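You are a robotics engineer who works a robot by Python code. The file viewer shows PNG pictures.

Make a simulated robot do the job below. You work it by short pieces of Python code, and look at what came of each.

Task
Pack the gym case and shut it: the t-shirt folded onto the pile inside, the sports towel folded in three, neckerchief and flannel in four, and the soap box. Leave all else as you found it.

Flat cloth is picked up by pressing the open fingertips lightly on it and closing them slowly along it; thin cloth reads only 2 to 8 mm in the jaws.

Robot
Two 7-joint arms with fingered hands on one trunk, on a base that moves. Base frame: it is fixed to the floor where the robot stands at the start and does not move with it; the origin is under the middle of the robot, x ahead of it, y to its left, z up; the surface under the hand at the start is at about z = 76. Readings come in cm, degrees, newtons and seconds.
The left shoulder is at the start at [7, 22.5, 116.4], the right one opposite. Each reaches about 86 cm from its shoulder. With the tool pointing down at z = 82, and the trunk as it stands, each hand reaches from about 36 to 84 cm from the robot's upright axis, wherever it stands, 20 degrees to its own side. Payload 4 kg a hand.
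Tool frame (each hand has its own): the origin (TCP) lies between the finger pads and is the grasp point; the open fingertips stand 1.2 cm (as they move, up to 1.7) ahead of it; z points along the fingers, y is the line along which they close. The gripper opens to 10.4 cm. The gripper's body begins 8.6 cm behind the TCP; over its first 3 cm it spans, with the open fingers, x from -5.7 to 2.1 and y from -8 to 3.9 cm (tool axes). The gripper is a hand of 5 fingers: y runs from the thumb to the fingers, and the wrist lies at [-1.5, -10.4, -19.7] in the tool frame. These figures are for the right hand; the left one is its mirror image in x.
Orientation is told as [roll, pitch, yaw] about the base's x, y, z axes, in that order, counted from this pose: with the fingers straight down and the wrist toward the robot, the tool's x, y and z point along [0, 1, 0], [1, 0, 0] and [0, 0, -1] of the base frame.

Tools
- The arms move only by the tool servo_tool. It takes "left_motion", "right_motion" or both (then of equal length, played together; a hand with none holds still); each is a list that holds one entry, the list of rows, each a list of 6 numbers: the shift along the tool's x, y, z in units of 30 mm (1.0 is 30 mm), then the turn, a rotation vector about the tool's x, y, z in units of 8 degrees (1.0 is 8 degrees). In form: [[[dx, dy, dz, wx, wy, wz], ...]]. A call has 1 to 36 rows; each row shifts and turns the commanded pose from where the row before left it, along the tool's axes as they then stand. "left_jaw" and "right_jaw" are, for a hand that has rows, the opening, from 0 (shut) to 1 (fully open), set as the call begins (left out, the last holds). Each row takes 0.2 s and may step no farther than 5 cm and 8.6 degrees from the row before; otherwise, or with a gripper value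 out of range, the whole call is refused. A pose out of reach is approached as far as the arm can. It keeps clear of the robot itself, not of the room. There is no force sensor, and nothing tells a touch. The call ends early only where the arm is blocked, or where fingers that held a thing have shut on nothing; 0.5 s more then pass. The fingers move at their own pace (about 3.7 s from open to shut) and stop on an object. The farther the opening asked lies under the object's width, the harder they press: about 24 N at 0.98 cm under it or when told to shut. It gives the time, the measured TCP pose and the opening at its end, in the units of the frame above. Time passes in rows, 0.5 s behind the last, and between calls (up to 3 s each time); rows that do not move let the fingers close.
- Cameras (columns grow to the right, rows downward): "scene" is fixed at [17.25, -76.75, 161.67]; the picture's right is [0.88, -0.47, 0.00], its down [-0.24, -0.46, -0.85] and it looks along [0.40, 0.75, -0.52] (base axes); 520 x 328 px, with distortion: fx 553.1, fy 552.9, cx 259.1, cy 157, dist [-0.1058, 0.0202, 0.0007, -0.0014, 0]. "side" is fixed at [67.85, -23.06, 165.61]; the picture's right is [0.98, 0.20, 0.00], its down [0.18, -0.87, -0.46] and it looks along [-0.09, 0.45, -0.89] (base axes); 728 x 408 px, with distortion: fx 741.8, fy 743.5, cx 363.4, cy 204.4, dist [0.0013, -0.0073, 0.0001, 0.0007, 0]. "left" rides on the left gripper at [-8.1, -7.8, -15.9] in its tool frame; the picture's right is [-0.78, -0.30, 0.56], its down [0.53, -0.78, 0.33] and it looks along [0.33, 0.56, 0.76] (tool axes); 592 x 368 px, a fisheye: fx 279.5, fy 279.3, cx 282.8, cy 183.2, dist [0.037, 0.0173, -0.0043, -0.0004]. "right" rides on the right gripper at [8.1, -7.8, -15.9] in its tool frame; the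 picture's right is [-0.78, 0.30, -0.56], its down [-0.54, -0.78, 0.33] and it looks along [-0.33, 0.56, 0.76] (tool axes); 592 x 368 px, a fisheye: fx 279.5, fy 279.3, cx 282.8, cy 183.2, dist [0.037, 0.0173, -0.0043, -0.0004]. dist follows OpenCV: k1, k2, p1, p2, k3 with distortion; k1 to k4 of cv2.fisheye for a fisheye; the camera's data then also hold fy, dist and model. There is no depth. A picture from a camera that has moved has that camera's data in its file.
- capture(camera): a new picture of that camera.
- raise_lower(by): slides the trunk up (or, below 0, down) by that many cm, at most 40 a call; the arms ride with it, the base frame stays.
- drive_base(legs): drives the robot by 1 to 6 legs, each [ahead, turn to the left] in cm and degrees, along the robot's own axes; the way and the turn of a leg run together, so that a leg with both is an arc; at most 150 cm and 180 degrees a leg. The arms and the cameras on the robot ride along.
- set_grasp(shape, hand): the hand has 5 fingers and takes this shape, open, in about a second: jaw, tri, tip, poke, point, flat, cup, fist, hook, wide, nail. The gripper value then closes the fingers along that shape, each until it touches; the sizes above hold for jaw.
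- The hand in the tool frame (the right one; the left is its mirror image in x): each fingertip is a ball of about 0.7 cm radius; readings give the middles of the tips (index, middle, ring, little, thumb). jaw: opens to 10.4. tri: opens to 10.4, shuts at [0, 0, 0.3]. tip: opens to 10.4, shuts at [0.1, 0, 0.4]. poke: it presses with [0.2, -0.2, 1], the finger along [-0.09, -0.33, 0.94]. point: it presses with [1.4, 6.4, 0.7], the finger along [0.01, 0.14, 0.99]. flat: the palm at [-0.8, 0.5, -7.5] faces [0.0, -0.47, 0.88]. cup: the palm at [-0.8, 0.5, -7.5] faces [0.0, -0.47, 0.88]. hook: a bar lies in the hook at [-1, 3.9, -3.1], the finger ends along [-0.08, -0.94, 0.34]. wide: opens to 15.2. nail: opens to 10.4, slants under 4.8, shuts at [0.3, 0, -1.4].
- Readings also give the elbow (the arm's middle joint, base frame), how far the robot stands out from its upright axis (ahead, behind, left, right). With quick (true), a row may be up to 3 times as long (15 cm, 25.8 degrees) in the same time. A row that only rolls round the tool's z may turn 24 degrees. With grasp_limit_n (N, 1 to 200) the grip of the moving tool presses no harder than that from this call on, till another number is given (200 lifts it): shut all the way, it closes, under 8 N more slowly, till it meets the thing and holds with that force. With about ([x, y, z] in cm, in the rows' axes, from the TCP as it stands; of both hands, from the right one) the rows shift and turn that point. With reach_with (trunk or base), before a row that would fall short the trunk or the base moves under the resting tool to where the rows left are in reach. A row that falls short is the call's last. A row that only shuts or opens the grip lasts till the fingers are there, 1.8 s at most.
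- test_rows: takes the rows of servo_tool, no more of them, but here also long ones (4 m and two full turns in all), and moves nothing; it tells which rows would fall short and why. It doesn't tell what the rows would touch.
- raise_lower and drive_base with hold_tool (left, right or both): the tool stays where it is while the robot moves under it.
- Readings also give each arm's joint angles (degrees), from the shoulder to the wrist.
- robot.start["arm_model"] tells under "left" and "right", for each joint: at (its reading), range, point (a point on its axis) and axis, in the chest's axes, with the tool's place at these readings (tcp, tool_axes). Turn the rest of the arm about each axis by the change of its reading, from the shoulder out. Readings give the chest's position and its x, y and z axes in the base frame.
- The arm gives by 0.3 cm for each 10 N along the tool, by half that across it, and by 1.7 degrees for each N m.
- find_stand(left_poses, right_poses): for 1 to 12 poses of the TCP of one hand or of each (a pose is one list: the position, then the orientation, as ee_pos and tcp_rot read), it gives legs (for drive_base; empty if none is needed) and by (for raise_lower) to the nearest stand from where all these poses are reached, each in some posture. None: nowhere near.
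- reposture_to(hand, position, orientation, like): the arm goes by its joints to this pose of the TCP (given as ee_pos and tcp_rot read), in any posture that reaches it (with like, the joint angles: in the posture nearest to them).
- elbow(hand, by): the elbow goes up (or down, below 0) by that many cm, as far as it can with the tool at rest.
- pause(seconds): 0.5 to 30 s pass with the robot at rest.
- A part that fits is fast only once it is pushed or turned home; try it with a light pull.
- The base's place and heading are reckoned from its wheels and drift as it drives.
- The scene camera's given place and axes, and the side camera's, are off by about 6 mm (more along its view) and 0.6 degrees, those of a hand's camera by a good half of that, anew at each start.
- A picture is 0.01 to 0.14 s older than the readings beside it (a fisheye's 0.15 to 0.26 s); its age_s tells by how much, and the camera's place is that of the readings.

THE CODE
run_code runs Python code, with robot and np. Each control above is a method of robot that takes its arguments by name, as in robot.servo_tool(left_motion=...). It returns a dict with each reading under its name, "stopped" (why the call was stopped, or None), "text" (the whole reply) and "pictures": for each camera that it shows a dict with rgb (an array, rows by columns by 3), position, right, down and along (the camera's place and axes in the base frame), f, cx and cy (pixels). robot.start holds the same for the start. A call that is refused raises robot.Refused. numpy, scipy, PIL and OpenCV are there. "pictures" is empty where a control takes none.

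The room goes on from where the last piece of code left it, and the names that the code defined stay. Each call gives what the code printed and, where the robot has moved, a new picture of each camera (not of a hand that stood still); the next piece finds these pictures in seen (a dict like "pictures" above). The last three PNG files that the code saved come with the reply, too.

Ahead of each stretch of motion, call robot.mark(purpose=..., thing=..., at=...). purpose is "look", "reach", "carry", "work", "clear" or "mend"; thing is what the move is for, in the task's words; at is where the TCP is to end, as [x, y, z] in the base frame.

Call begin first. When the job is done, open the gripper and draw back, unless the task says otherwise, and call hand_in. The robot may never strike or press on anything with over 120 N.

Request:
begin()

```text
The code runs in /workdir/runs/start0.
time_s: 0.0
left_ee_pos: [53.41, 19.72, 104.27]
left_tcp_rot: [-0.1, -0.1, 0.0]
left_finger_gap: 10.36
left_shape: jaw
left_fingertips: [[-0.56, 5.8, 0.35], [1.16, 5.92, 0.38], [2.76, 6.04, 0.04], [4.26, 5.61, -1.9], [-0.05, -5.87, 0.14]]
left_joint angles: [77.2, 49.9, -59.7, 117.3, 58.6, -93.8, 58.0]
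left_elbow: [29.2, 46.6, 112.4]
right_ee_pos: [54.41, -22.48, 110.57]
right_tcp_rot: [0.0, 0.0, 0.0]
right_finger_gap: 10.37
right_shape: jaw
right_fingertips: [[0.65, 5.79, 0.34], [-1.13, 5.98, 0.34], [-2.86, 5.9, 0.02], [-4.3, 5.65, -1.91], [0.03, -5.96, 0.18]]
right_joint angles: [78.3, 47.3, -48.0, 111.1, -118.3, 102.2, -131.2]
right_elbow: [30.2, -45.8, 112.9]
trunk travel left (down, up): [-65.9, 28.1]
robot x, y, heading: [-0.03, 0.04, -0.1]
stands out: [62.0, 27.0, 54.0, 54.0]
chest position: [0.02, -0.01, 116.37]
chest axes: [[1.0, 0.0, -0.0002], [0.0, 1.0, 0.0], [0.0002, 0.0, 1.0]]
at 0 s; pictures: scene, right, left, side
```

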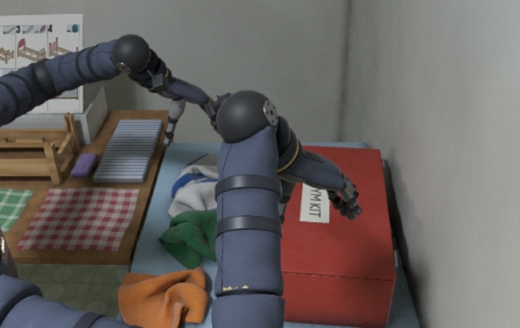

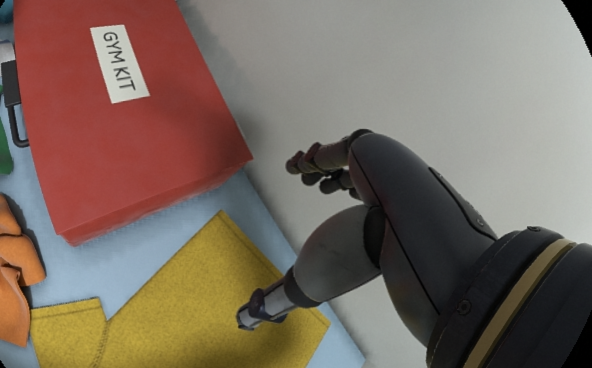

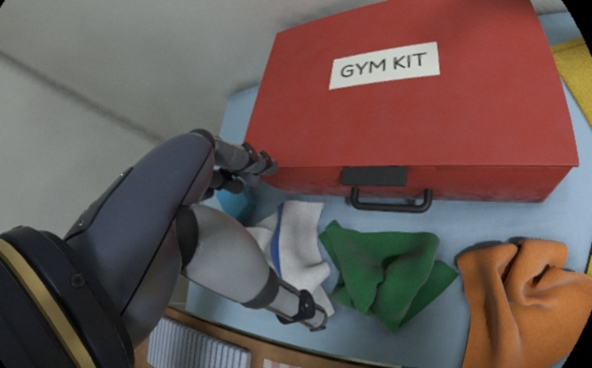

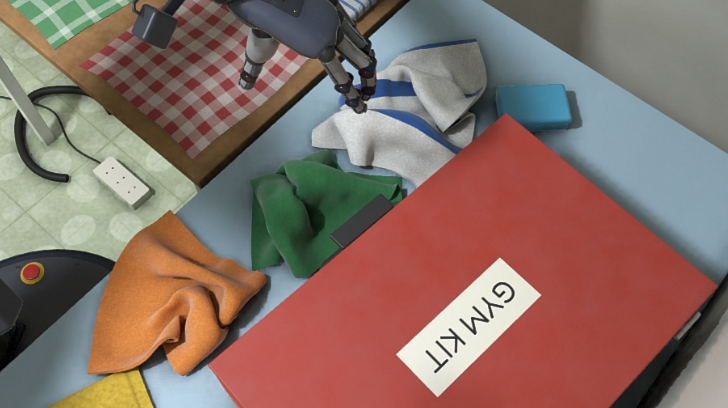

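```python
import numpy as np, cv2, json
from PIL import Image
print(robot.start.keys())
print(robot.start['text'])
for k,v in robot.start['pictures'].items():
    print(k, {a:(b if a!='rgb' else b.shape) for a,b in v.items()})
print(robot.start['arm_model'])
def up(p,name,s=2,box=None):
    im=p['rgb'] if isinstance(p,dict) else p
    if box: im=im[box[1]:box[3],box[0]:box[2]]
    im=cv2.resize(im,None,fx=s,fy=s,interpolation=cv2.INTER_CUBIC)
    Image.fromarray(im).save(name)
P=robot.start['pictures']
up(P['scene'],'a.png',3);up(P['side'],'b.png',2);up(P['right'],'c.png',2.5)
```

```text
dict_keys(['stopped', 'text', 'time_s', 'left_ee_pos', 'left_tcp_rot', 'left_finger_gap', 'left_shape', 'left_fingertips', 'left_joint angles', 'left_elbow', 'right_ee_pos', 'right_tcp_rot', 'right_finger_gap', 'right_shape', 'right_fingertips', 'right_joint angles', 'right_elbow', 'trunk travel left (down, up)', 'robot x, y, heading', 'stands out', 'chest position', 'chest axes', 'pictures', 'arm_model'])
time_s: 0.0
left_ee_pos: [53.41, 19.72, 104.27]
left_tcp_rot: [-0.1, -0.1, 0.0]
left_finger_gap: 10.36
left_shape: jaw
left_fingertips: [[-0.56, 5.8, 0.35], [1.16, 5.92, 0.38], [2.76, 6.04, 0.04], [4.26, 5.61, -1.9], [-0.05, -5.87, 0.14]]
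left_joint angles: [77.2, 49.9, -59.7, 117.3, 58.6, -93.8, 58.0]
left_elbow: [29.2, 46.6, 112.4]
right_ee_pos: [54.41, -22.48, 110.57]
right_tcp_rot: [0.0, 0.0, 0.0]
right_finger_gap: 10.37
right_shape: jaw
right_fingertips: [[0.65, 5.79, 0.34], [-1.13, 5.98, 0.34], [-2.86, 5.9, 0.02], [-4.3, 5.65, -1.91], [0.03, -5.96, 0.18]]
right_joint angles: [78.3, 47.3, -48.0, 111.1, -118.3, 102.2, -131.2]
right_elbow: [30.2, -45.8, 112.9]
trunk travel left (down, up): [-65.9, 28.1]
robot x, y, heading: [-0.03, 0.04, -0.1]
stands out: [62.0, 27.0, 54.0, 54.0]
chest position: [0.02, -0.01, 116.37]
chest axes: [[1.0, 0.0, -0.0002], [0.0, 1.0, 0.0], [0.0002, 0.0, 1.0]]
scene {'position': array([ 17.25, -76.75, 161.67]), 'right': array([ 0.883 , -0.4694,  0.    ]), 'down': array([-0.2435, -0.458 , -0.855 ]), 'along': array([ 0.4013,  0.7549, -0.5187]), 'f': 553.1, 'cx': 259.1, 'cy': 157.0, 'fy': 552.9, 'dist': array([-0.1058,  0.0202,  0.0007, -0.0014,  0.    ]), 'model': 'radial', 'age_s': 0.119, 'rgb': (328, 520, 3)}
right {'position': array([ 46.56, -14.28, 126.33]), 'right': array([ 0.2955, -0.7767,  0.5562]), 'down': array([-0.7775, -0.5338, -0.3325]), 'along': array([ 0.5551, -0.3342, -0.7617]), 'f': 279.5, 'cx': 282.8, 'cy': 183.2, 'fy': 279.3, 'dist': array([ 0.037 ,  0.0173, -0.0043, -0.0004]), 'model': 'fisheye', 'age_s': 0.232, 'rgb': (368, 592, 3)}
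left {'position': array([ 45.58,  11.57, 120.2 ]), 'right': array([-0.2965, -0.7769, -0.5555]), 'down': array([-0.7758,  0.5352, -0.3342]), 'along': array([ 0.5569,  0.3319, -0.7614]), 'f': 279.5, 'cx': 282.8, 'cy': 183.2, 'fy': 279.3, 'dist': array([ 0.037 ,  0.0173, -0.0043, -0.0004]), 'model': 'fisheye', 'age_s': 0.216, 'rgb': (368, 592, 3)}
side {'position': array([ 67.85, -23.06, 165.61]), 'right': array([0.9789, 0.2041, 0.    ]), 'down': array([ 0.1808, -0.867 , -0.4644]), 'along': array([-0.0948,  0.4546, -0.8856]), 'f': 741.8, 'cx': 363.4, 'cy': 204.4, 'fy': 743.5, 'dist': array([ 0.0013, -0.0073,  0.0001,  0.0007,  0.    ]), 'model': 'radial', 'age_s': 0.138, 'rgb': (408, 728, 3)}
{'left': {'at': [77.2, 49.87, -59.65, 117.33, 58.64, -93.77, 57.98], 'range': [[-66.0, 170.0], [-23.0, 147.0], [-147.0, 147.0], [2.0, 144.0], [-164.0, 164.0], [-115.0, 115.0], [-172.0, 172.0]], 'point': [[6.98, 15.5, 0.01], [6.98, 22.5, 0.01], [13.2, 30.07, -1.4], [29.23, 46.62, -4.01], [34.83, 39.08, -0.24], [42.9, 21.27, 7.64], [46.21, 21.26, 3.25]], 'axis': [[0.0, -1.0, 0.0], [0.2214, 0.0, 0.9752], [-0.6285, -0.7646, 0.1427], [0.1857, -0.3256, -0.9271], [-0.3825, 0.8451, -0.3734], [-0.6763, -0.5315, -0.5101], [-0.603, 0.0017, 0.7977]], 'slides': [False, False, False, False, False, False, False], 'tcp': [53.37, 19.73, -12.07], 'tool_axes': [[-0.0002, 1.0, -0.0023], [1.0, 0.0002, 0.0015], [0.0015, -0.0023, -1.0]]}, 'right': {'at': [78.27, 47.34, -48.0, 111.14, -118.33, 102.23, -131.24], 'range': [[-66.0, 170.0], [-23.0, 147.0], [-147.0, 147.0], [2.0, 144.0], [-164.0, 164.0], [-115.0, 115.0], [-172.0, 172.0]], 'point': [[6.98, -15.5, 0.01], [6.98, -22.5, 0.01], [13.55, -29.78, -1.36], [30.22, -45.76, -3.45], [35.77, -39.48, 2.22], [43.92, -23.98, 13.96], [47.23, -23.98, 9.57]], 'axis':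 [[0.0, -1.0, 0.0], [-0.2032, 0.0, -0.9791], [0.6636, -0.7353, -0.1377], [-0.3308, -0.4534, 0.8276], [0.3866, 0.735, 0.5571], [-0.6008, 0.659, -0.4525], [0.6019, 0.0005, -0.7986]], 'slides': [False, False, False, False, False, False, False], 'tcp': [54.37, -22.47, -5.76], 'tool_axes': [[-0.0005, 1.0, 0.0003], [1.0, 0.0005, 0.0001], [0.0001, 0.0003, -1.0]]}}
at 0 s; pictures: a.png, b.png, c.png
```

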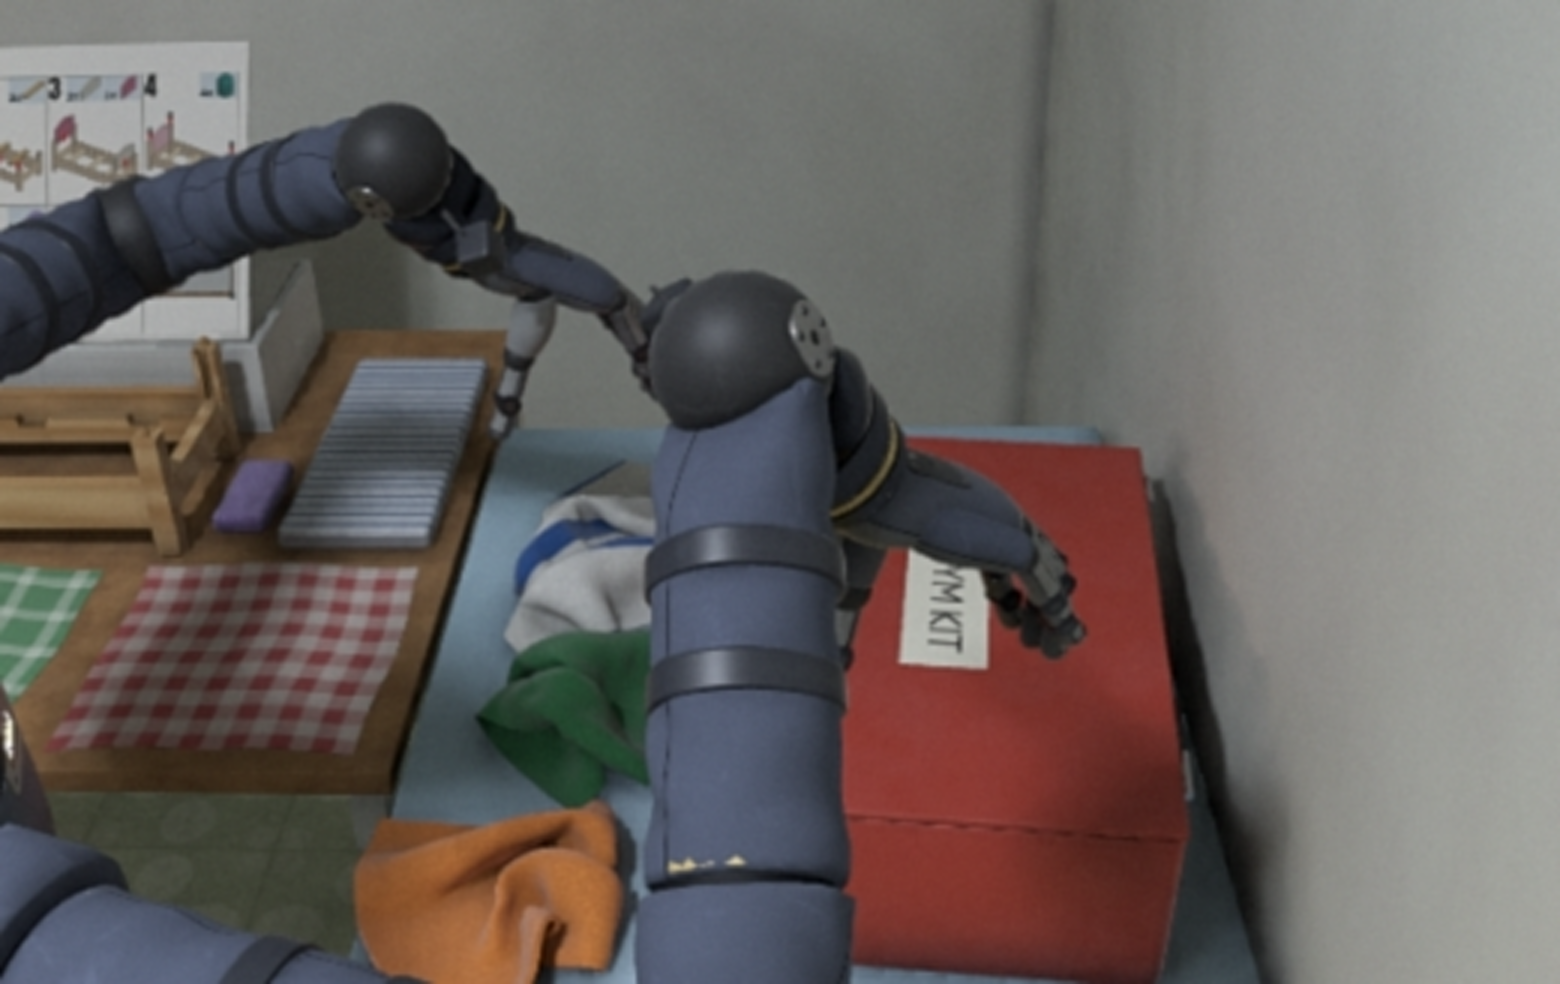

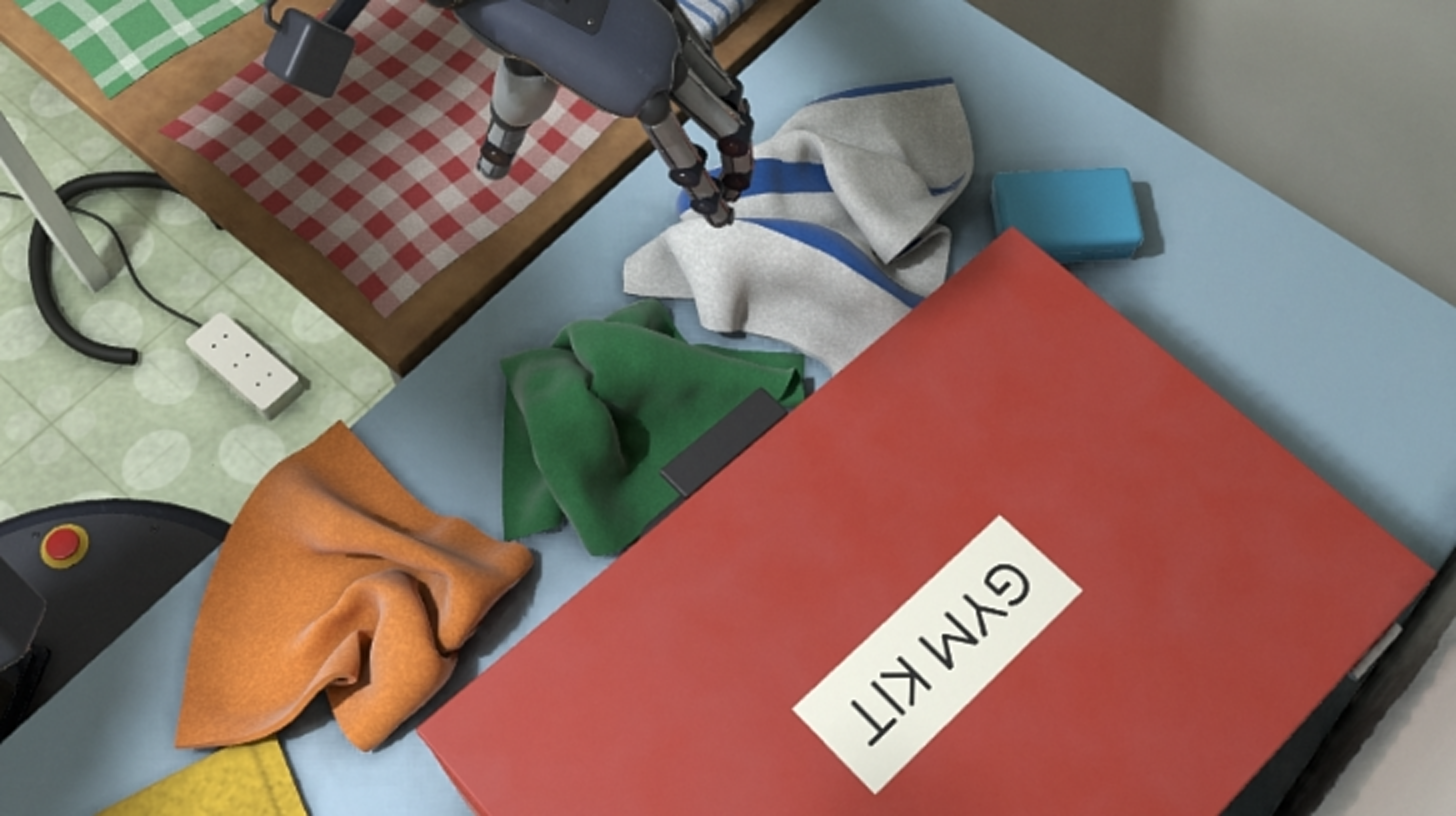

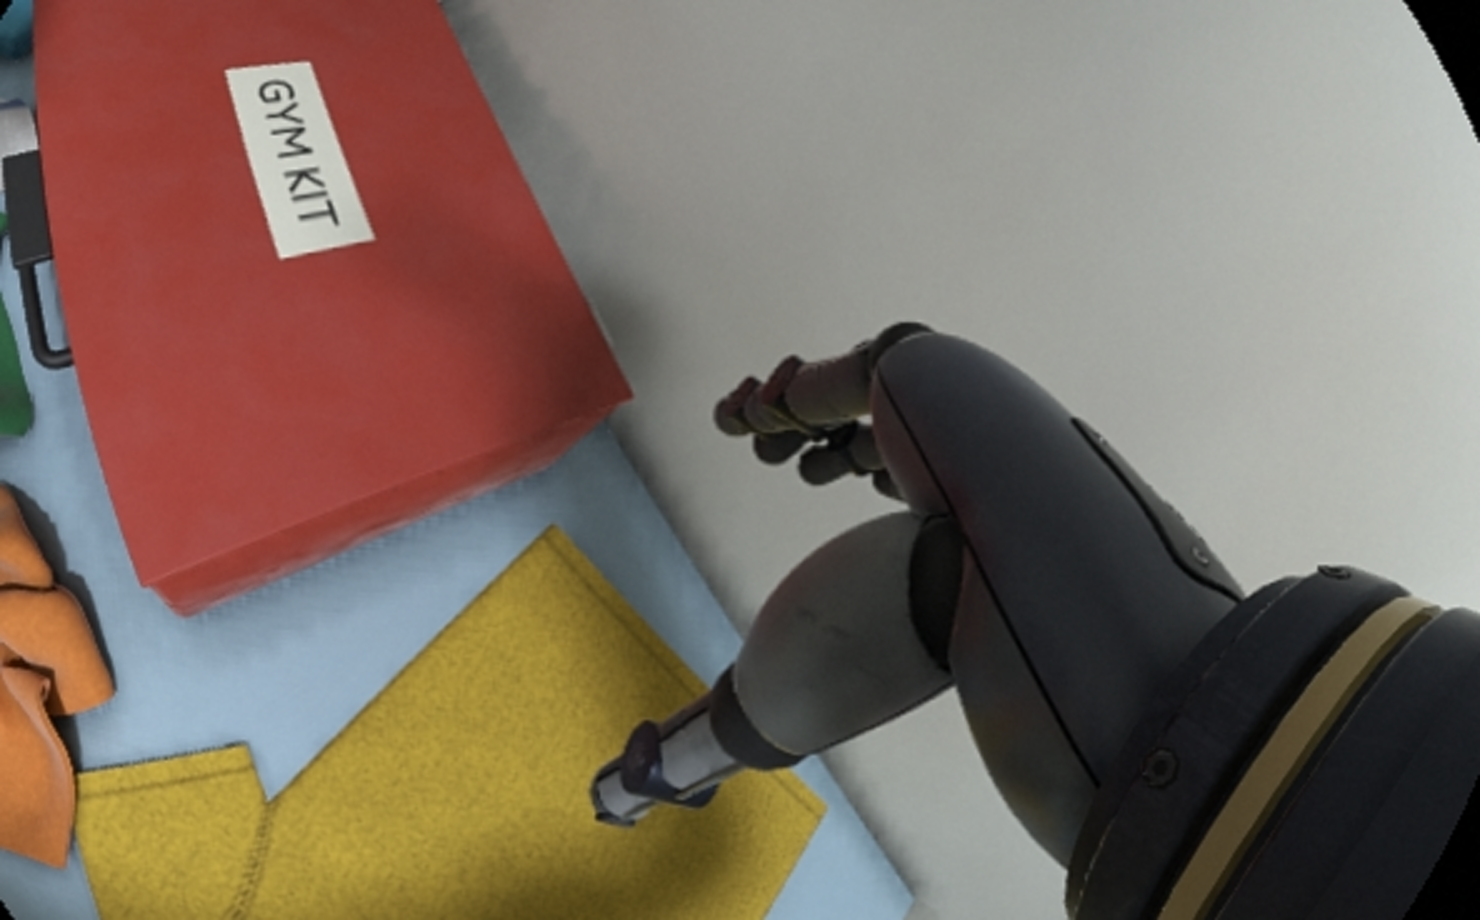

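```python
def proj(p, X):
    X=np.asarray(X,float); sh=X.shape[:-1]; X=X.reshape(-1,3)
    d=X-np.array(p['position']); 
    x=d@p['right']; y=d@p['down']; z=d@p['along']
    k=p['dist']
    if p['model']=='fisheye':
        r=np.hypot(x,y); th=np.arctan2(r,z)
        td=th*(1+k[0]*th**2+k[1]*th**4+k[2]*th**6+k[3]*th**8)
        td=np.where(th>1.5,50,td)
        u=x/np.maximum(r,1e-9)*td; v=y/np.maximum(r,1e-9)*td
    else:
        zz=np.maximum(z,1e-3)
        a=x/zz;b=y/zz;r2=a*a+b*b
        f=1+k[0]*r2+k[1]*r2**2+k[4]*r2**3
        u=a*f+2*k[2]*a*b+k[3]*(r2+2*a*a); v=b*f+k[2]*(r2+2*b*b)+2*k[3]*a*b
        u=np.where(r2>0.8,50,u)
    return np.stack([u*p['f']+p['cx'],v*p['fy']+p['cy']],-1).reshape(sh+(2,))
def ray(p,uv):
    K=np.array([[p['f'],0,p['cx']],[0,p['fy'],p['cy']],[0,0,1]])
    uv=np.array(uv,float).reshape(1,1,2)
    if p['model']=='fisheye':
        a=(uv[0,0,0]-p['cx'])/p['f'];b=(uv[0,0,1]-p['cy'])/p['fy'];td=np.hypot(a,b);k=p['dist'];th=td
        for _ in range(30): th=td/(1+k[0]*th**2+k[1]*th**4+k[2]*th**6+k[3]*th**8)
        d=np.array([a/td*np.sin(th),b/td*np.sin(th),np.cos(th)])
    else:
        n=cv2.undistortPoints(uv,K,np.array(p['dist']))[0,0]; d=np.array([n[0],n[1],1])
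    d=d[0]*np.array(p['right'])+d[1]*np.array(p['down'])+d[2]*np.array(p['along'])
    return np.array(p['position']),d/np.linalg.norm(d)
def onz(p,uv,z):
    o,d=ray(p,uv); return o+d*(z-o[2])/d[2]
def tri(*obs):
    A=np.zeros((3,3));b=np.zeros(3);R=[]
    for p,uv in obs:
        o,d=ray(p,uv);M=np.eye(3)-np.outer(d,d);A+=M;b+=M@o;R.append((o,M))
    X=np.linalg.solve(A,b)
    return X.round(2),[round(float(np.linalg.norm(M@(X-o))),2) for o,M in R]
def ortho(p,z,xr,yr,s=8,grid=10):
    # picture: x up, y left
    xs=np.arange(xr[1],xr[0],-1/s); ys=np.arange(yr[1],yr[0],-1/s)
    X,Y=np.meshgrid(xs,ys,indexing='ij')
    uv=proj(p,np.stack([X,Y,np.full_like(X,z)],-1)).astype(np.float32)
    im=cv2.remap(p['rgb'],uv[...,0],uv[...,1],cv2.INTER_CUBIC)
    im=np.ascontiguousarray(im)
    if grid:
        ov=im.copy()
        for x in range(int(np.ceil(xr[0]/grid)*grid),int(xr[1])+1,grid):
            r=int((xr[1]-x)*s); cv2.line(ov,(0,r),(im.shape[1],r),(255,255,255),1); cv2.putText(im,str(x),(2,r-2),0,0.45,(255,0,255),1); cv2.putText(ov,str(x),(2,r-2),0,0.45,(255,0,255),1)
        for y in range(int(np.ceil(yr[0]/grid)*grid),int(yr[1])+1,grid):
            c=int((yr[1]-y)*s); cv2.line(ov,(c,0),(c,im.shape[0]),(255,255,255),1); cv2.putText(im,str(y),(c+2,12),0,0.45,(255,0,255),1); cv2.putText(ov,str(y),(c+2,12),0,0.45,(255,0,255),1)
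        im=cv2.addWeighted(im,0.65,ov,0.35,0)
    return im
def save(im,n): Image.fromarray(im).save(n)
save(np.hstack([ortho(P['side'],76,(0,130),(-60,80),5),ortho(P['scene'],76,(0,130),(-60,80),5)]),'a.png')
save(np.hstack([ortho(P['left'],76,(0,130),(-60,80),5),ortho(P['right'],76,(0,130),(-60,80),5)]),'b.png')
up(P['left'],'c.png',2.5)
```

```text
at 0 s; pictures: a.png, b.png, c.png
```

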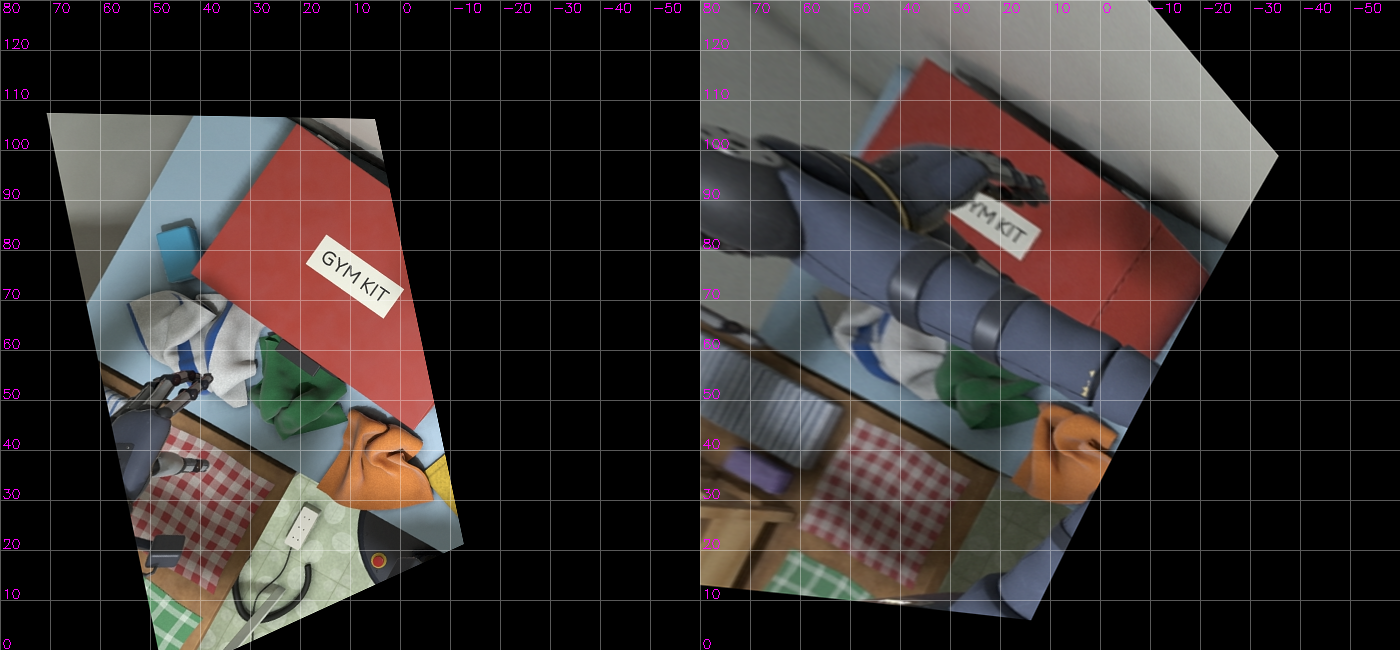

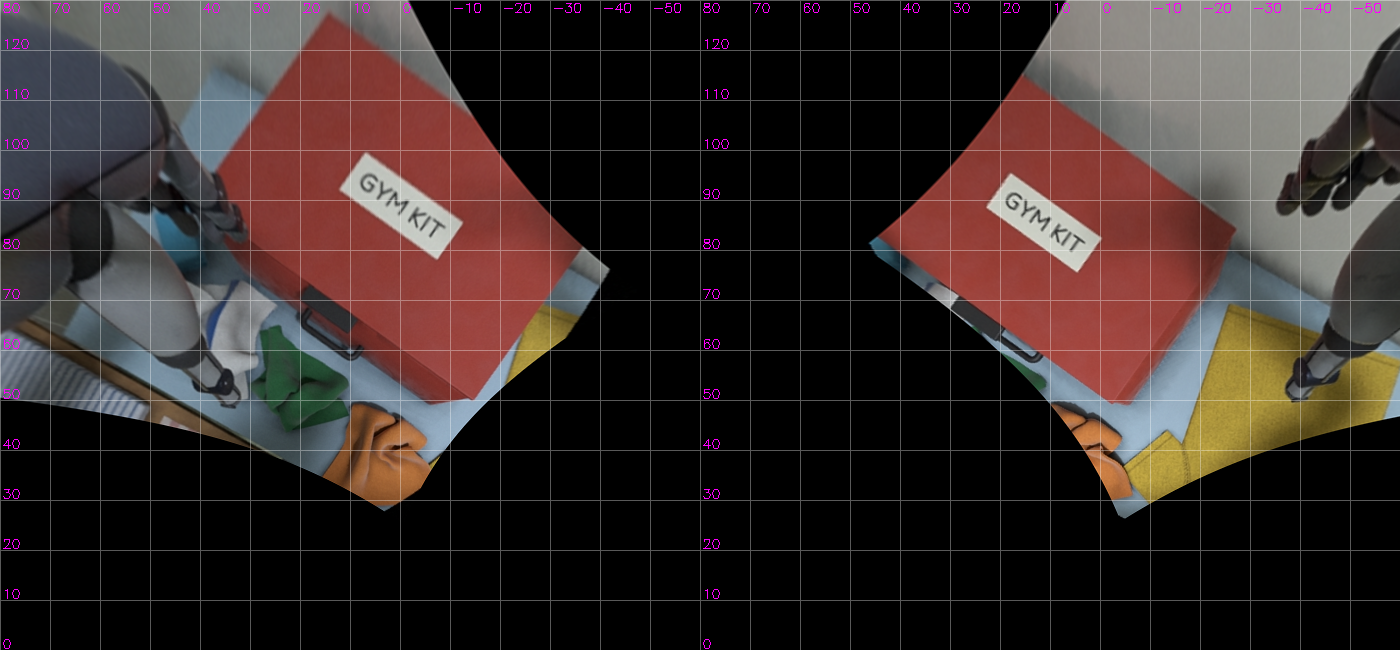

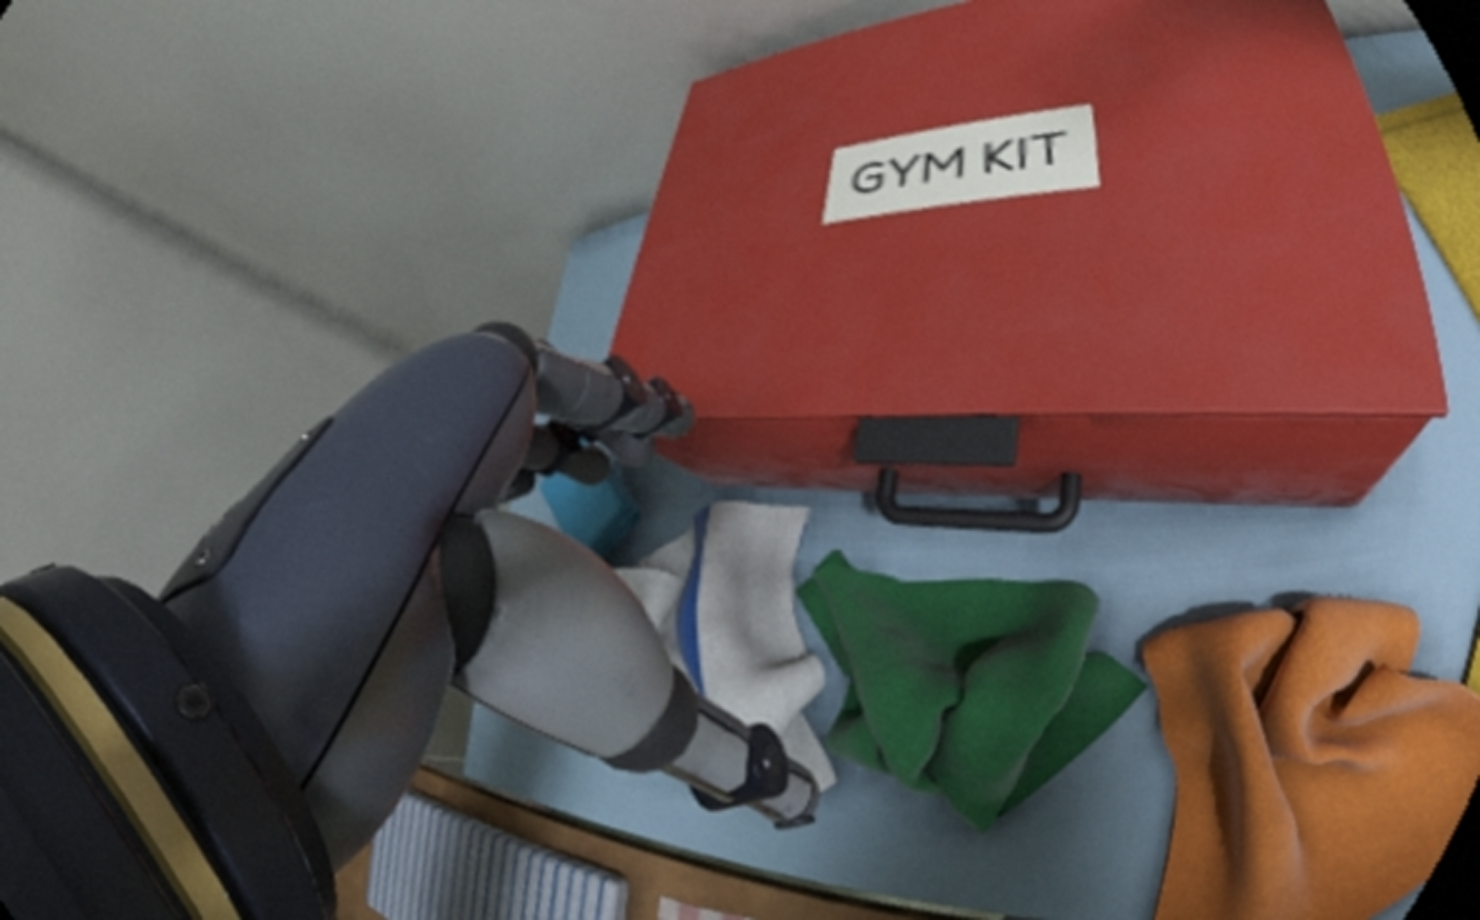

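```python
S,C,L,R=P['side'],P['scene'],P['left'],P['right']
TH=np.radians(-28.0)
U=np.array([np.cos(TH),np.sin(TH),0]);V=np.array([-np.sin(TH),np.cos(TH),0]);Z=np.array([0,0,1.])
def T(X): X=np.array(X,float); return np.array([X@U,X@V,X[2]]).round(1)
def B(u,v,z): return u*U+v*V+z*Z
def show(n,*o):
    X,e=tri(*o); print(n,X,e,'table',T(X)); return X
FR=show('lid FR',(S,(208,366)),(L,(578.5,165.5)),(R,(56,234)))
BL=show('lid BL',(S,(717,287)),(L,(277,33)),(C,(380,149.5)))
BR=show('lid BR',(R,(253.5,159)),(C,(395.5,279)))
show('tab far L',(S,(382.5,194)),(L,(341.5,184.5)))
show('tab far R',(S,(330.5,235.5)),(L,(406,185.5)),(R,(6.5,106)))
show('tab near L',(S,(394,205.5)),(L,(344,167)))
show('tab near R',(S,(342,247)),(L,(407.5,167)),(R,(20,103)))
show('label1',(S,(500,258)),(L,(334,60)),(R,(124,24.5)))
show('label2',(S,(396.5,354.5)),(L,(440,74.5)),(R,(112,103)),(C,(300,221)))
show('label3',(S,(437.5,397)),(L,(436.5,42)),(R,(150,95.5)),(C,(329,222.5)))
show('case bottom FR',(L,(543,202)),(R,(74,246)))
show('green corner',(S,(252,270)),(L,(458,274)))
show('orange corner',(S,(88,373)),(R,(26,346)))
show('sleeve corner',(S,(139,370)),(R,(32,309)))
show('towel corner',(S,(475,39)),(C,(209,153.5)))
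show('wood corner',(S,(201,187)),(C,(130,264)))
show('handle L',(L,(353,204)),(L,(353,204.1)))
for z in (76,): 
    for n,p,uv in [('hem L',R,(221.5,210)),('hem R',R,(331,322)),('armpit',R,(108,321)),('sleeve b',R,(99,297)),('sleeve t',R,(32,309)),('back edge',R,(365,360)),('back edge',R,(245,170)),('table BL',L,(229,95)),('front',S,(0,372)),('front',S,(200,190)),('front',S,(408,0)),('left',S,(483,0)),('left',S,(727,153))]:
        X=onz(p,uv,z);print(n,X.round(1),T(X))
```

```text
lid FR [48.37 -5.91 90.83] [0.35, 0.2, 0.16] table [45.5 17.5 90.8]
lid BL [98.92 13.22 91.74] [0.36, 0.41, 0.61] table [81.1 58.1 91.7]
lid BR [ 73.39 -23.54  90.97] [0.31, 0.31] table [75.9 13.7 91. ]
tab far L [61.77 17.09 90.99] [0.09, 0.09] table [46.5 44.1 91. ]
tab far R [57.33 10.66 90.92] [0.26, 0.15, 0.31] table [45.6 36.3 90.9]
tab near L [63.36 15.72 91.4 ] [0.12, 0.12] table [48.6 43.6 91.4]
tab near R [58.89  9.41 91.1 ] [0.26, 0.19, 0.28] table [47.6 36.  91.1]
label1 [76.32  8.16 95.1 ] [1.86, 0.81, 2.52] table [63.6 43.  95.1]
label2 [66.88 -1.03 91.3 ] [0.19, 0.21, 0.12, 0.26] table [59.5 30.5 91.3]
label3 [71.69 -4.43 91.33] [0.21, 0.26, 0.2, 0.39] table [65.4 29.7 91.3]
case bottom FR [49.11 -5.94 76.28] [0.14, 0.14] table [46.2 17.8 76.3]
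green corner [46.69 10.2  77.51] [0.39, 0.39] table [36.4 30.9 77.5]
orange corner [34.06 -8.12 85.31] [0.19, 0.19] table [33.9  8.8 85.3]
sleeve corner [38.   -5.97 81.44] [0.1, 0.1] table [36.4 12.6 81.4]
towel corner [69.18 51.94 79.12] [0.03, 0.03] table [36.7 78.3 79.1]
wood corner [35.58 21.28 75.21] [0.15, 0.15] table [21.4 35.5 75.2]
handle L [ 45.58  11.57 120.2 ] [0.0, 0.0] table [ 34.8  31.6 120.2]
hem L [ 69.2 -26.   76. ] [73.3  9.6 76. ]
hem R [ 58.  -60.5  76. ] [ 79.6 -26.2  76. ]
armpit [ 41.3 -16.5  76. ] [44.2  4.9 76. ]
sleeve b [ 44.2 -13.5  76. ] [45.3  8.8 76. ]
sleeve t [37.  -4.8 76. ] [34.9 13.1 76. ]
back edge [ 51.6 -75.6  76. ] [ 81.1 -42.6  76. ]
back edge [ 80.4 -26.7  76. ] [83.5 14.1 76. ]
table BL [116.9  37.1  76. ] [85.8 87.6 76. ]
front [19.5 -8.7 76. ] [21.3  1.5 76. ]
front [35.7 20.5 76. ] [21.9 34.9 76. ]
front [57.7 60.3 76. ] [22.6 80.4 76. ]
left [69.4 62.7 76. ] [31.8 88.  76. ]
left [106.9  41.5  76. ] [74.9 86.8 76. ]
at 0 s; pictures: none, as the robot has not moved
```

```python
from scipy.spatial.transform import Rotation as Rot, Slerp
from scipy.optimize import least_squares
from scipy.interpolate import PchipInterpolator, CubicSpline
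R0=np.array([[0,1,0],[1,0,0],[0,0,-1.]]).T
def rpy2R(r): return Rot.from_euler('xyz',r,degrees=True).as_matrix()@R0
def R2rpy(Rm): return Rot.from_matrix(Rm@R0.T).as_euler('xyz',degrees=True)
AM=robot.start['arm_model']
def rodr(a,t):
    K=np.array([[0,-a[2],a[1]],[a[2],0,-a[0]],[-a[1],a[0],0]]); return np.eye(3)+np.sin(t)*K+(1-np.cos(t))*K@K
_M={h:dict(at=np.array(AM[h]['at']),pt=np.array(AM[h]['point']),ax=np.array(AM[h]['axis'])/np.linalg.norm(AM[h]['axis'],axis=1)[:,None],tcp=np.array(AM[h]['tcp']),R=np.array(AM[h]['tool_axes']).T,rng=np.array(AM[h]['range'])) for h in ('left','right')}
def fk(h,q):
    m=_M[h];Rm=np.eye(3);t=np.zeros(3);pts=[]
    for i in range(7):
        pts.append(Rm@m['pt'][i]+t)
        Ri=rodr(m['ax'][i],np.radians(q[i]-m['at'][i])); ti=m['pt'][i]-Ri@m['pt'][i]
        t=Rm@ti+t; Rm=Rm@Ri
    return Rm@m['tcp']+t,Rm@m['R'],np.array(pts)
def ik(h,p,Rm,q0,chest,w=0.01):
    cp,cR=chest; p=cR.T@(np.array(p)-cp); Rm=cR.T@Rm; m=_M[h]
    lo=m['rng'][:,0]+3;hi=m['rng'][:,1]-3; q0=np.clip(q0,lo+.01,hi-.01)
    def f(q):
        a,b,_=fk(h,q); return np.r_[a-p,Rot.from_matrix(b@Rm.T).as_rotvec()*20,(q-q0)*w*0.1]
    s=least_squares(f,q0,bounds=(lo,hi),max_nfev=60)
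    pts=fk(h,s.x)[2]@cR.T+cp
    return s.x,np.linalg.norm(s.fun[:6]),pts
def Rz(d): return Rot.from_euler('z',d,degrees=True).as_matrix()
TH=np.radians(-29.0)
U=np.array([np.cos(TH),np.sin(TH),0]);V=np.array([-np.sin(TH),np.cos(TH),0]);RT=Rz(-29.0)
def TR(roll,pitch,yaw): return RT@rpy2R([roll,pitch,yaw])
for h in ('left','right'):
    pt=_M[h]['pt'];print(np.linalg.norm(pt[3]-pt[1]),np.linalg.norm(pt[5]-pt[3]))
for dz in (-8,0,10):
  ch=(np.array([0,0,116.4+dz]),RT)
  print('dz',dz)
  for pitch in (0,-20):
    for v in (5,-10,-25,-40):
        print(pitch,v,[ (u,round(ik('right',B(u,v,77),TR(0,pitch,0),_M['right']['at'],ch)[1],1)) for u in (22,26,30,35,70,75,80)])
```

```text
33.060509675442084 31.067891785571803
33.0620144576824 31.067128930752517
dz -8
0 5 [(22, np.float64(0.0)), (26, np.float64(0.0)), (30, np.float64(0.0)), (35, np.float64(0.0)), (70, np.float64(0.0)), (75, np.float64(0.1)), (80, np.float64(3.5))]
0 -10 [(22, np.float64(6.5)), (26, np.float64(5.6)), (30, np.float64(3.9)), (35, np.float64(1.2)), (70, np.float64(0.0)), (75, np.float64(0.0)), (80, np.float64(0.4))]
0 -25 [(22, np.float64(9.7)), (26, np.float64(8.5)), (30, np.float64(6.3)), (35, np.float64(3.1)), (70, np.float64(0.0)), (75, np.float64(0.0)), (80, np.float64(0.1))]
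0 -40 [(22, np.float64(1.7)), (26, np.float64(0.9)), (30, np.float64(0.0)), (35, np.float64(0.0)), (70, np.float64(0.0)), (75, np.float64(0.8)), (80, np.float64(3.1))]
-20 5 [(22, np.float64(4.6)), (26, np.float64(2.6)), (30, np.float64(0.6)), (35, np.float64(0.0)), (70, np.float64(0.0)), (75, np.float64(0.0)), (80, np.float64(0.1))]
-20 -10 [(22, np.float64(7.0)), (26, np.float64(5.1)), (30, np.float64(3.8)), (35, np.float64(2.0)), (70, np.float64(0.0)), (75, np.float64(0.0)), (80, np.float64(0.0))]
-20 -25 [(22, np.float64(8.7)), (26, np.float64(8.6)), (30, np.float64(8.2)), (35, np.float64(4.3)), (70, np.float64(0.0)), (75, np.float64(0.0)), (80, np.float64(0.0))]
-20 -40 [(22, np.float64(1.2)), (26, np.float64(0.0)), (30, np.float64(0.0)), (35, np.float64(0.0)), (70, np.float64(0.0)), (75, np.float64(0.0)), (80, np.float64(0.2))]
dz 0
0 5 [(22, np.float64(0.0)), (26, np.float64(0.0)), (30, np.float64(0.0)), (35, np.float64(0.0)), (70, np.float64(0.0)), (75, np.float64(1.6)), (80, np.float64(5.2))]
0 -10 [(22, np.float64(1.9)), (26, np.float64(1.0)), (30, np.float64(0.0)), (35, np.float64(0.0)), (70, np.float64(0.0)), (75, np.float64(0.0)), (80, np.float64(1.9))]
0 -25 [(22, np.float64(4.2)), (26, np.float64(3.2)), (30, np.float64(1.9)), (35, np.float64(1.5)), (70, np.float64(0.0)), (75, np.float64(0.0)), (80, np.float64(1.4))]
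0 -40 [(22, np.float64(0.0)), (26, np.float64(0.0)), (30, np.float64(0.0)), (35, np.float64(0.0)), (70, np.float64(0.0)), (75, np.float64(1.6)), (80, np.float64(4.2))]
-20 5 [(22, np.float64(3.9)), (26, np.float64(2.1)), (30, np.float64(0.2)), (35, np.float64(0.0)), (70, np.float64(0.0)), (75, np.float64(0.0)), (80, np.float64(2.4))]
-20 -10 [(22, np.float64(6.0)), (26, np.float64(4.4)), (30, np.float64(3.1)), (35, np.float64(2.6)), (70, np.float64(0.0)), (75, np.float64(0.0)), (80, np.float64(0.0))]
-20 -25 [(22, np.float64(10.0)), (26, np.float64(3.2)), (30, np.float64(3.0)), (35, np.float64(2.9)), (70, np.float64(1.2)), (75, np.float64(0.3)), (80, np.float64(0.0))]
-20 -40 [(22, np.float64(2.6)), (26, np.float64(2.9)), (30, np.float64(3.3)), (35, np.float64(4.1)), (70, np.float64(0.0)), (75, np.float64(0.0)), (80, np.float64(1.4))]
dz 10
0 5 [(22, np.float64(0.0)), (26, np.float64(0.0)), (30, np.float64(0.0)), (35, np.float64(0.0)), (70, np.float64(1.3)), (75, np.float64(4.8)), (80, np.float64(8.5))]
0 -10 [(22, np.float64(3.0)), (26, np.float64(2.6)), (30, np.float64(2.1)), (35, np.float64(1.5)), (70, np.float64(0.0)), (75, np.float64(1.3)), (80, np.float64(5.2))]
0 -25 [(22, np.float64(3.0)), (26, np.float64(2.8)), (30, np.float64(2.6)), (35, np.float64(2.4)), (70, np.float64(0.0)), (75, np.float64(0.8)), (80, np.float64(4.5))]
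0 -40 [(22, np.float64(5.6)), (26, np.float64(0.0)), (30, np.float64(0.0)), (35, np.float64(0.0)), (70, np.float64(1.1)), (75, np.float64(3.6)), (80, np.float64(6.8))]
-20 5 [(22, np.float64(2.3)), (26, np.float64(1.1)), (30, np.float64(0.7)), (35, np.float64(0.4)), (70, np.float64(0.0)), (75, np.float64(2.9)), (80, np.float64(6.6))]
-20 -10 [(22, np.float64(6.7)), (26, np.float64(5.8)), (30, np.float64(5.4)), (35, np.float64(5.1)), (70, np.float64(1.1)), (75, np.float64(0.0)), (80, np.float64(2.9))]
-20 -25 [(22, np.float64(4.4)), (26, np.float64(4.1)), (30, np.float64(3.9)), (35, np.float64(3.7)), (70, np.float64(1.4)), (75, np.float64(0.6)), (80, np.float64(2.1))]
-20 -40 [(22, np.float64(0.7)), (26, np.float64(9.6)), (30, np.float64(0.0)), (35, np.float64(0.0)), (70, np.float64(0.0)), (75, np.float64(0.6)), (80, np.float64(4.4))]
at 0 s; pictures: none, as the robot has not moved
```

```python
robot.mark(purpose="reach",thing="gym case lid",at=[56.3,-8.6,104.3])
r=robot.drive_base(legs=[[0,-29]])
print(r['text'])
```

```text
time_s: 2.0
left_ee_pos: [56.23, -8.78, 104.25]
left_tcp_rot: [-0.2, 0.0, -29.2]
left_finger_gap: 10.36
left_shape: jaw
left_fingertips: [[-0.56, 5.8, 0.35], [1.16, 5.92, 0.38], [2.76, 6.04, 0.04], [4.26, 5.61, -1.9], [-0.05, -5.87, 0.14]]
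left_joint angles: [77.1, 49.9, -59.6, 117.4, 58.6, -93.8, 58.0]
left_elbow: [48.3, 26.4, 112.3]
right_ee_pos: [36.51, -46.11, 110.56]
right_tcp_rot: [0.0, 0.0, -29.2]
right_finger_gap: 10.37
right_shape: jaw
right_fingertips: [[0.65, 5.79, 0.34], [-1.13, 5.98, 0.34], [-2.86, 5.9, 0.02], [-4.3, 5.65, -1.91], [0.03, -5.96, 0.18]]
right_joint angles: [78.2, 47.4, -48.0, 111.2, -118.3, 102.2, -131.2]
right_elbow: [4.0, -54.7, 112.9]
trunk travel left (down, up): [-65.9, 28.1]
robot x, y, heading: [0.3, -0.03, -29.1]
stands out: [62.0, 27.0, 54.0, 54.0]
chest position: [0.04, 0.03, 116.37]
chest axes: [[0.8729, -0.4879, -0.0001], [0.4879, 0.8729, -0.0005], [0.0003, 0.0004, 1.0]]
at 2 s; pictures: scene, right, left, side
```

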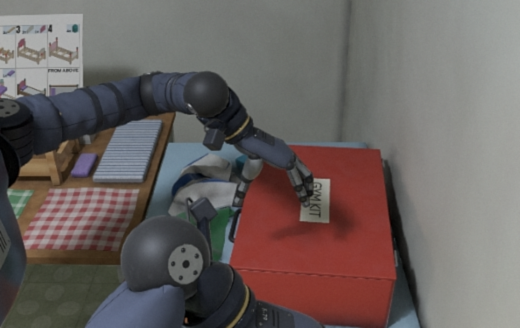

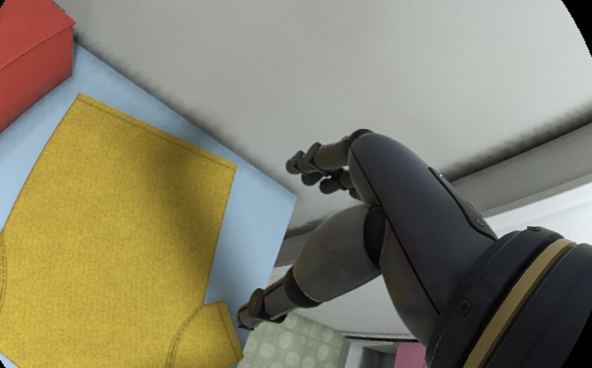

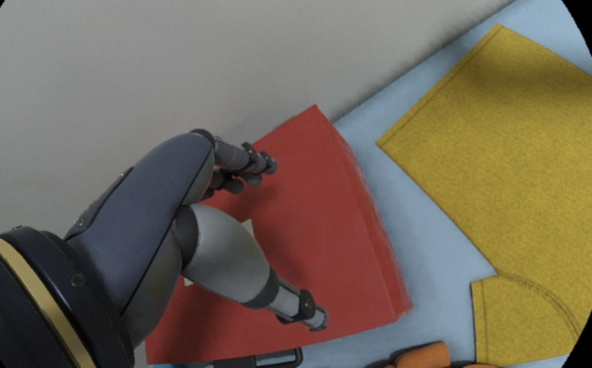

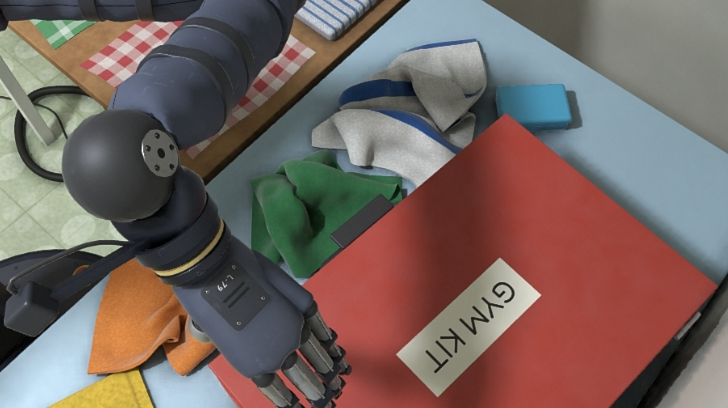

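```python
P1=dict(seen)
def orthoT(p,z,ur,vr,s=8,grid=10):
    q=dict(p); 
    for k in ('position','right','down','along'): q[k]=RT.T@np.array(p[k])
    return ortho(q,z,ur,vr,s,grid)
save(np.hstack([orthoT(P1['left'],76,(15,95),(-55,35),8),orthoT(P1['right'],76,(15,95),(-55,35),8)]),'a.png')
save(orthoT(P1['side'],76,(15,95),(-5,95),12),'b.png')
up(P1['scene'],'c.png',3)
L1,R1,S1,C1=P1['left'],P1['right'],P1['side'],P1['scene']
show('hem L',(L1,(376,143.5)),(R1,(80,93)),(R,(221.5,210)))
show('hem R',(L1,(498,23.5)),(R1,(236.5,166)),(R,(331,322)))
show('sleeve b',(L1,(471,282.5)),(R,(99,297)))
show('armpit',(L1,(497.5,275)),(R,(108,321)))
show('lid BR',(L1,(315.5,104)),(R1,(75,22)),(R,(253.5,159)),(C,(395.5,279)))
show('lid FR',(L1,(395.5,321)),(S,(208,366)),(L,(578.5,165.5)),(R,(56,234)),(C1,(231,267)))
show('table BR',(R1,(297.5,197)),(R,(365,361)))
show('room corner',(C,(346,100)),(L,(100,112)))
```

```text
hem L [ 69.03 -26.03  76.49] [0.13, 0.07, 0.19] table [73.  10.7 76.5]
hem R [ 57.58 -60.17  76.67] [0.29, 0.15, 0.34] table [ 79.5 -24.7  76.7]
sleeve b [ 44.18 -13.58  80.25] [0.18, 0.18] table [45.2  9.5 80.2]
armpit [ 41.43 -16.39  78.1 ] [0.13, 0.13] table [44.2  5.8 78.1]
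lid BR [ 73.32 -23.72  90.83] [0.11, 0.35, 0.25, 0.49] table [75.6 14.8 90.8]
lid FR [48.48 -5.99 90.85] [0.05, 0.41, 0.2, 0.18, 0.41] table [45.3 18.3 90.8]
table BR [ 51.49 -75.99  75.97] [0.19, 0.19] table [ 81.9 -41.5  76. ]
room corner [103.17  45.4  100.62] [10.5, 10.5] table [ 68.2  89.7 100.6]
at 2 s; pictures: a.png, b.png, c.png
```

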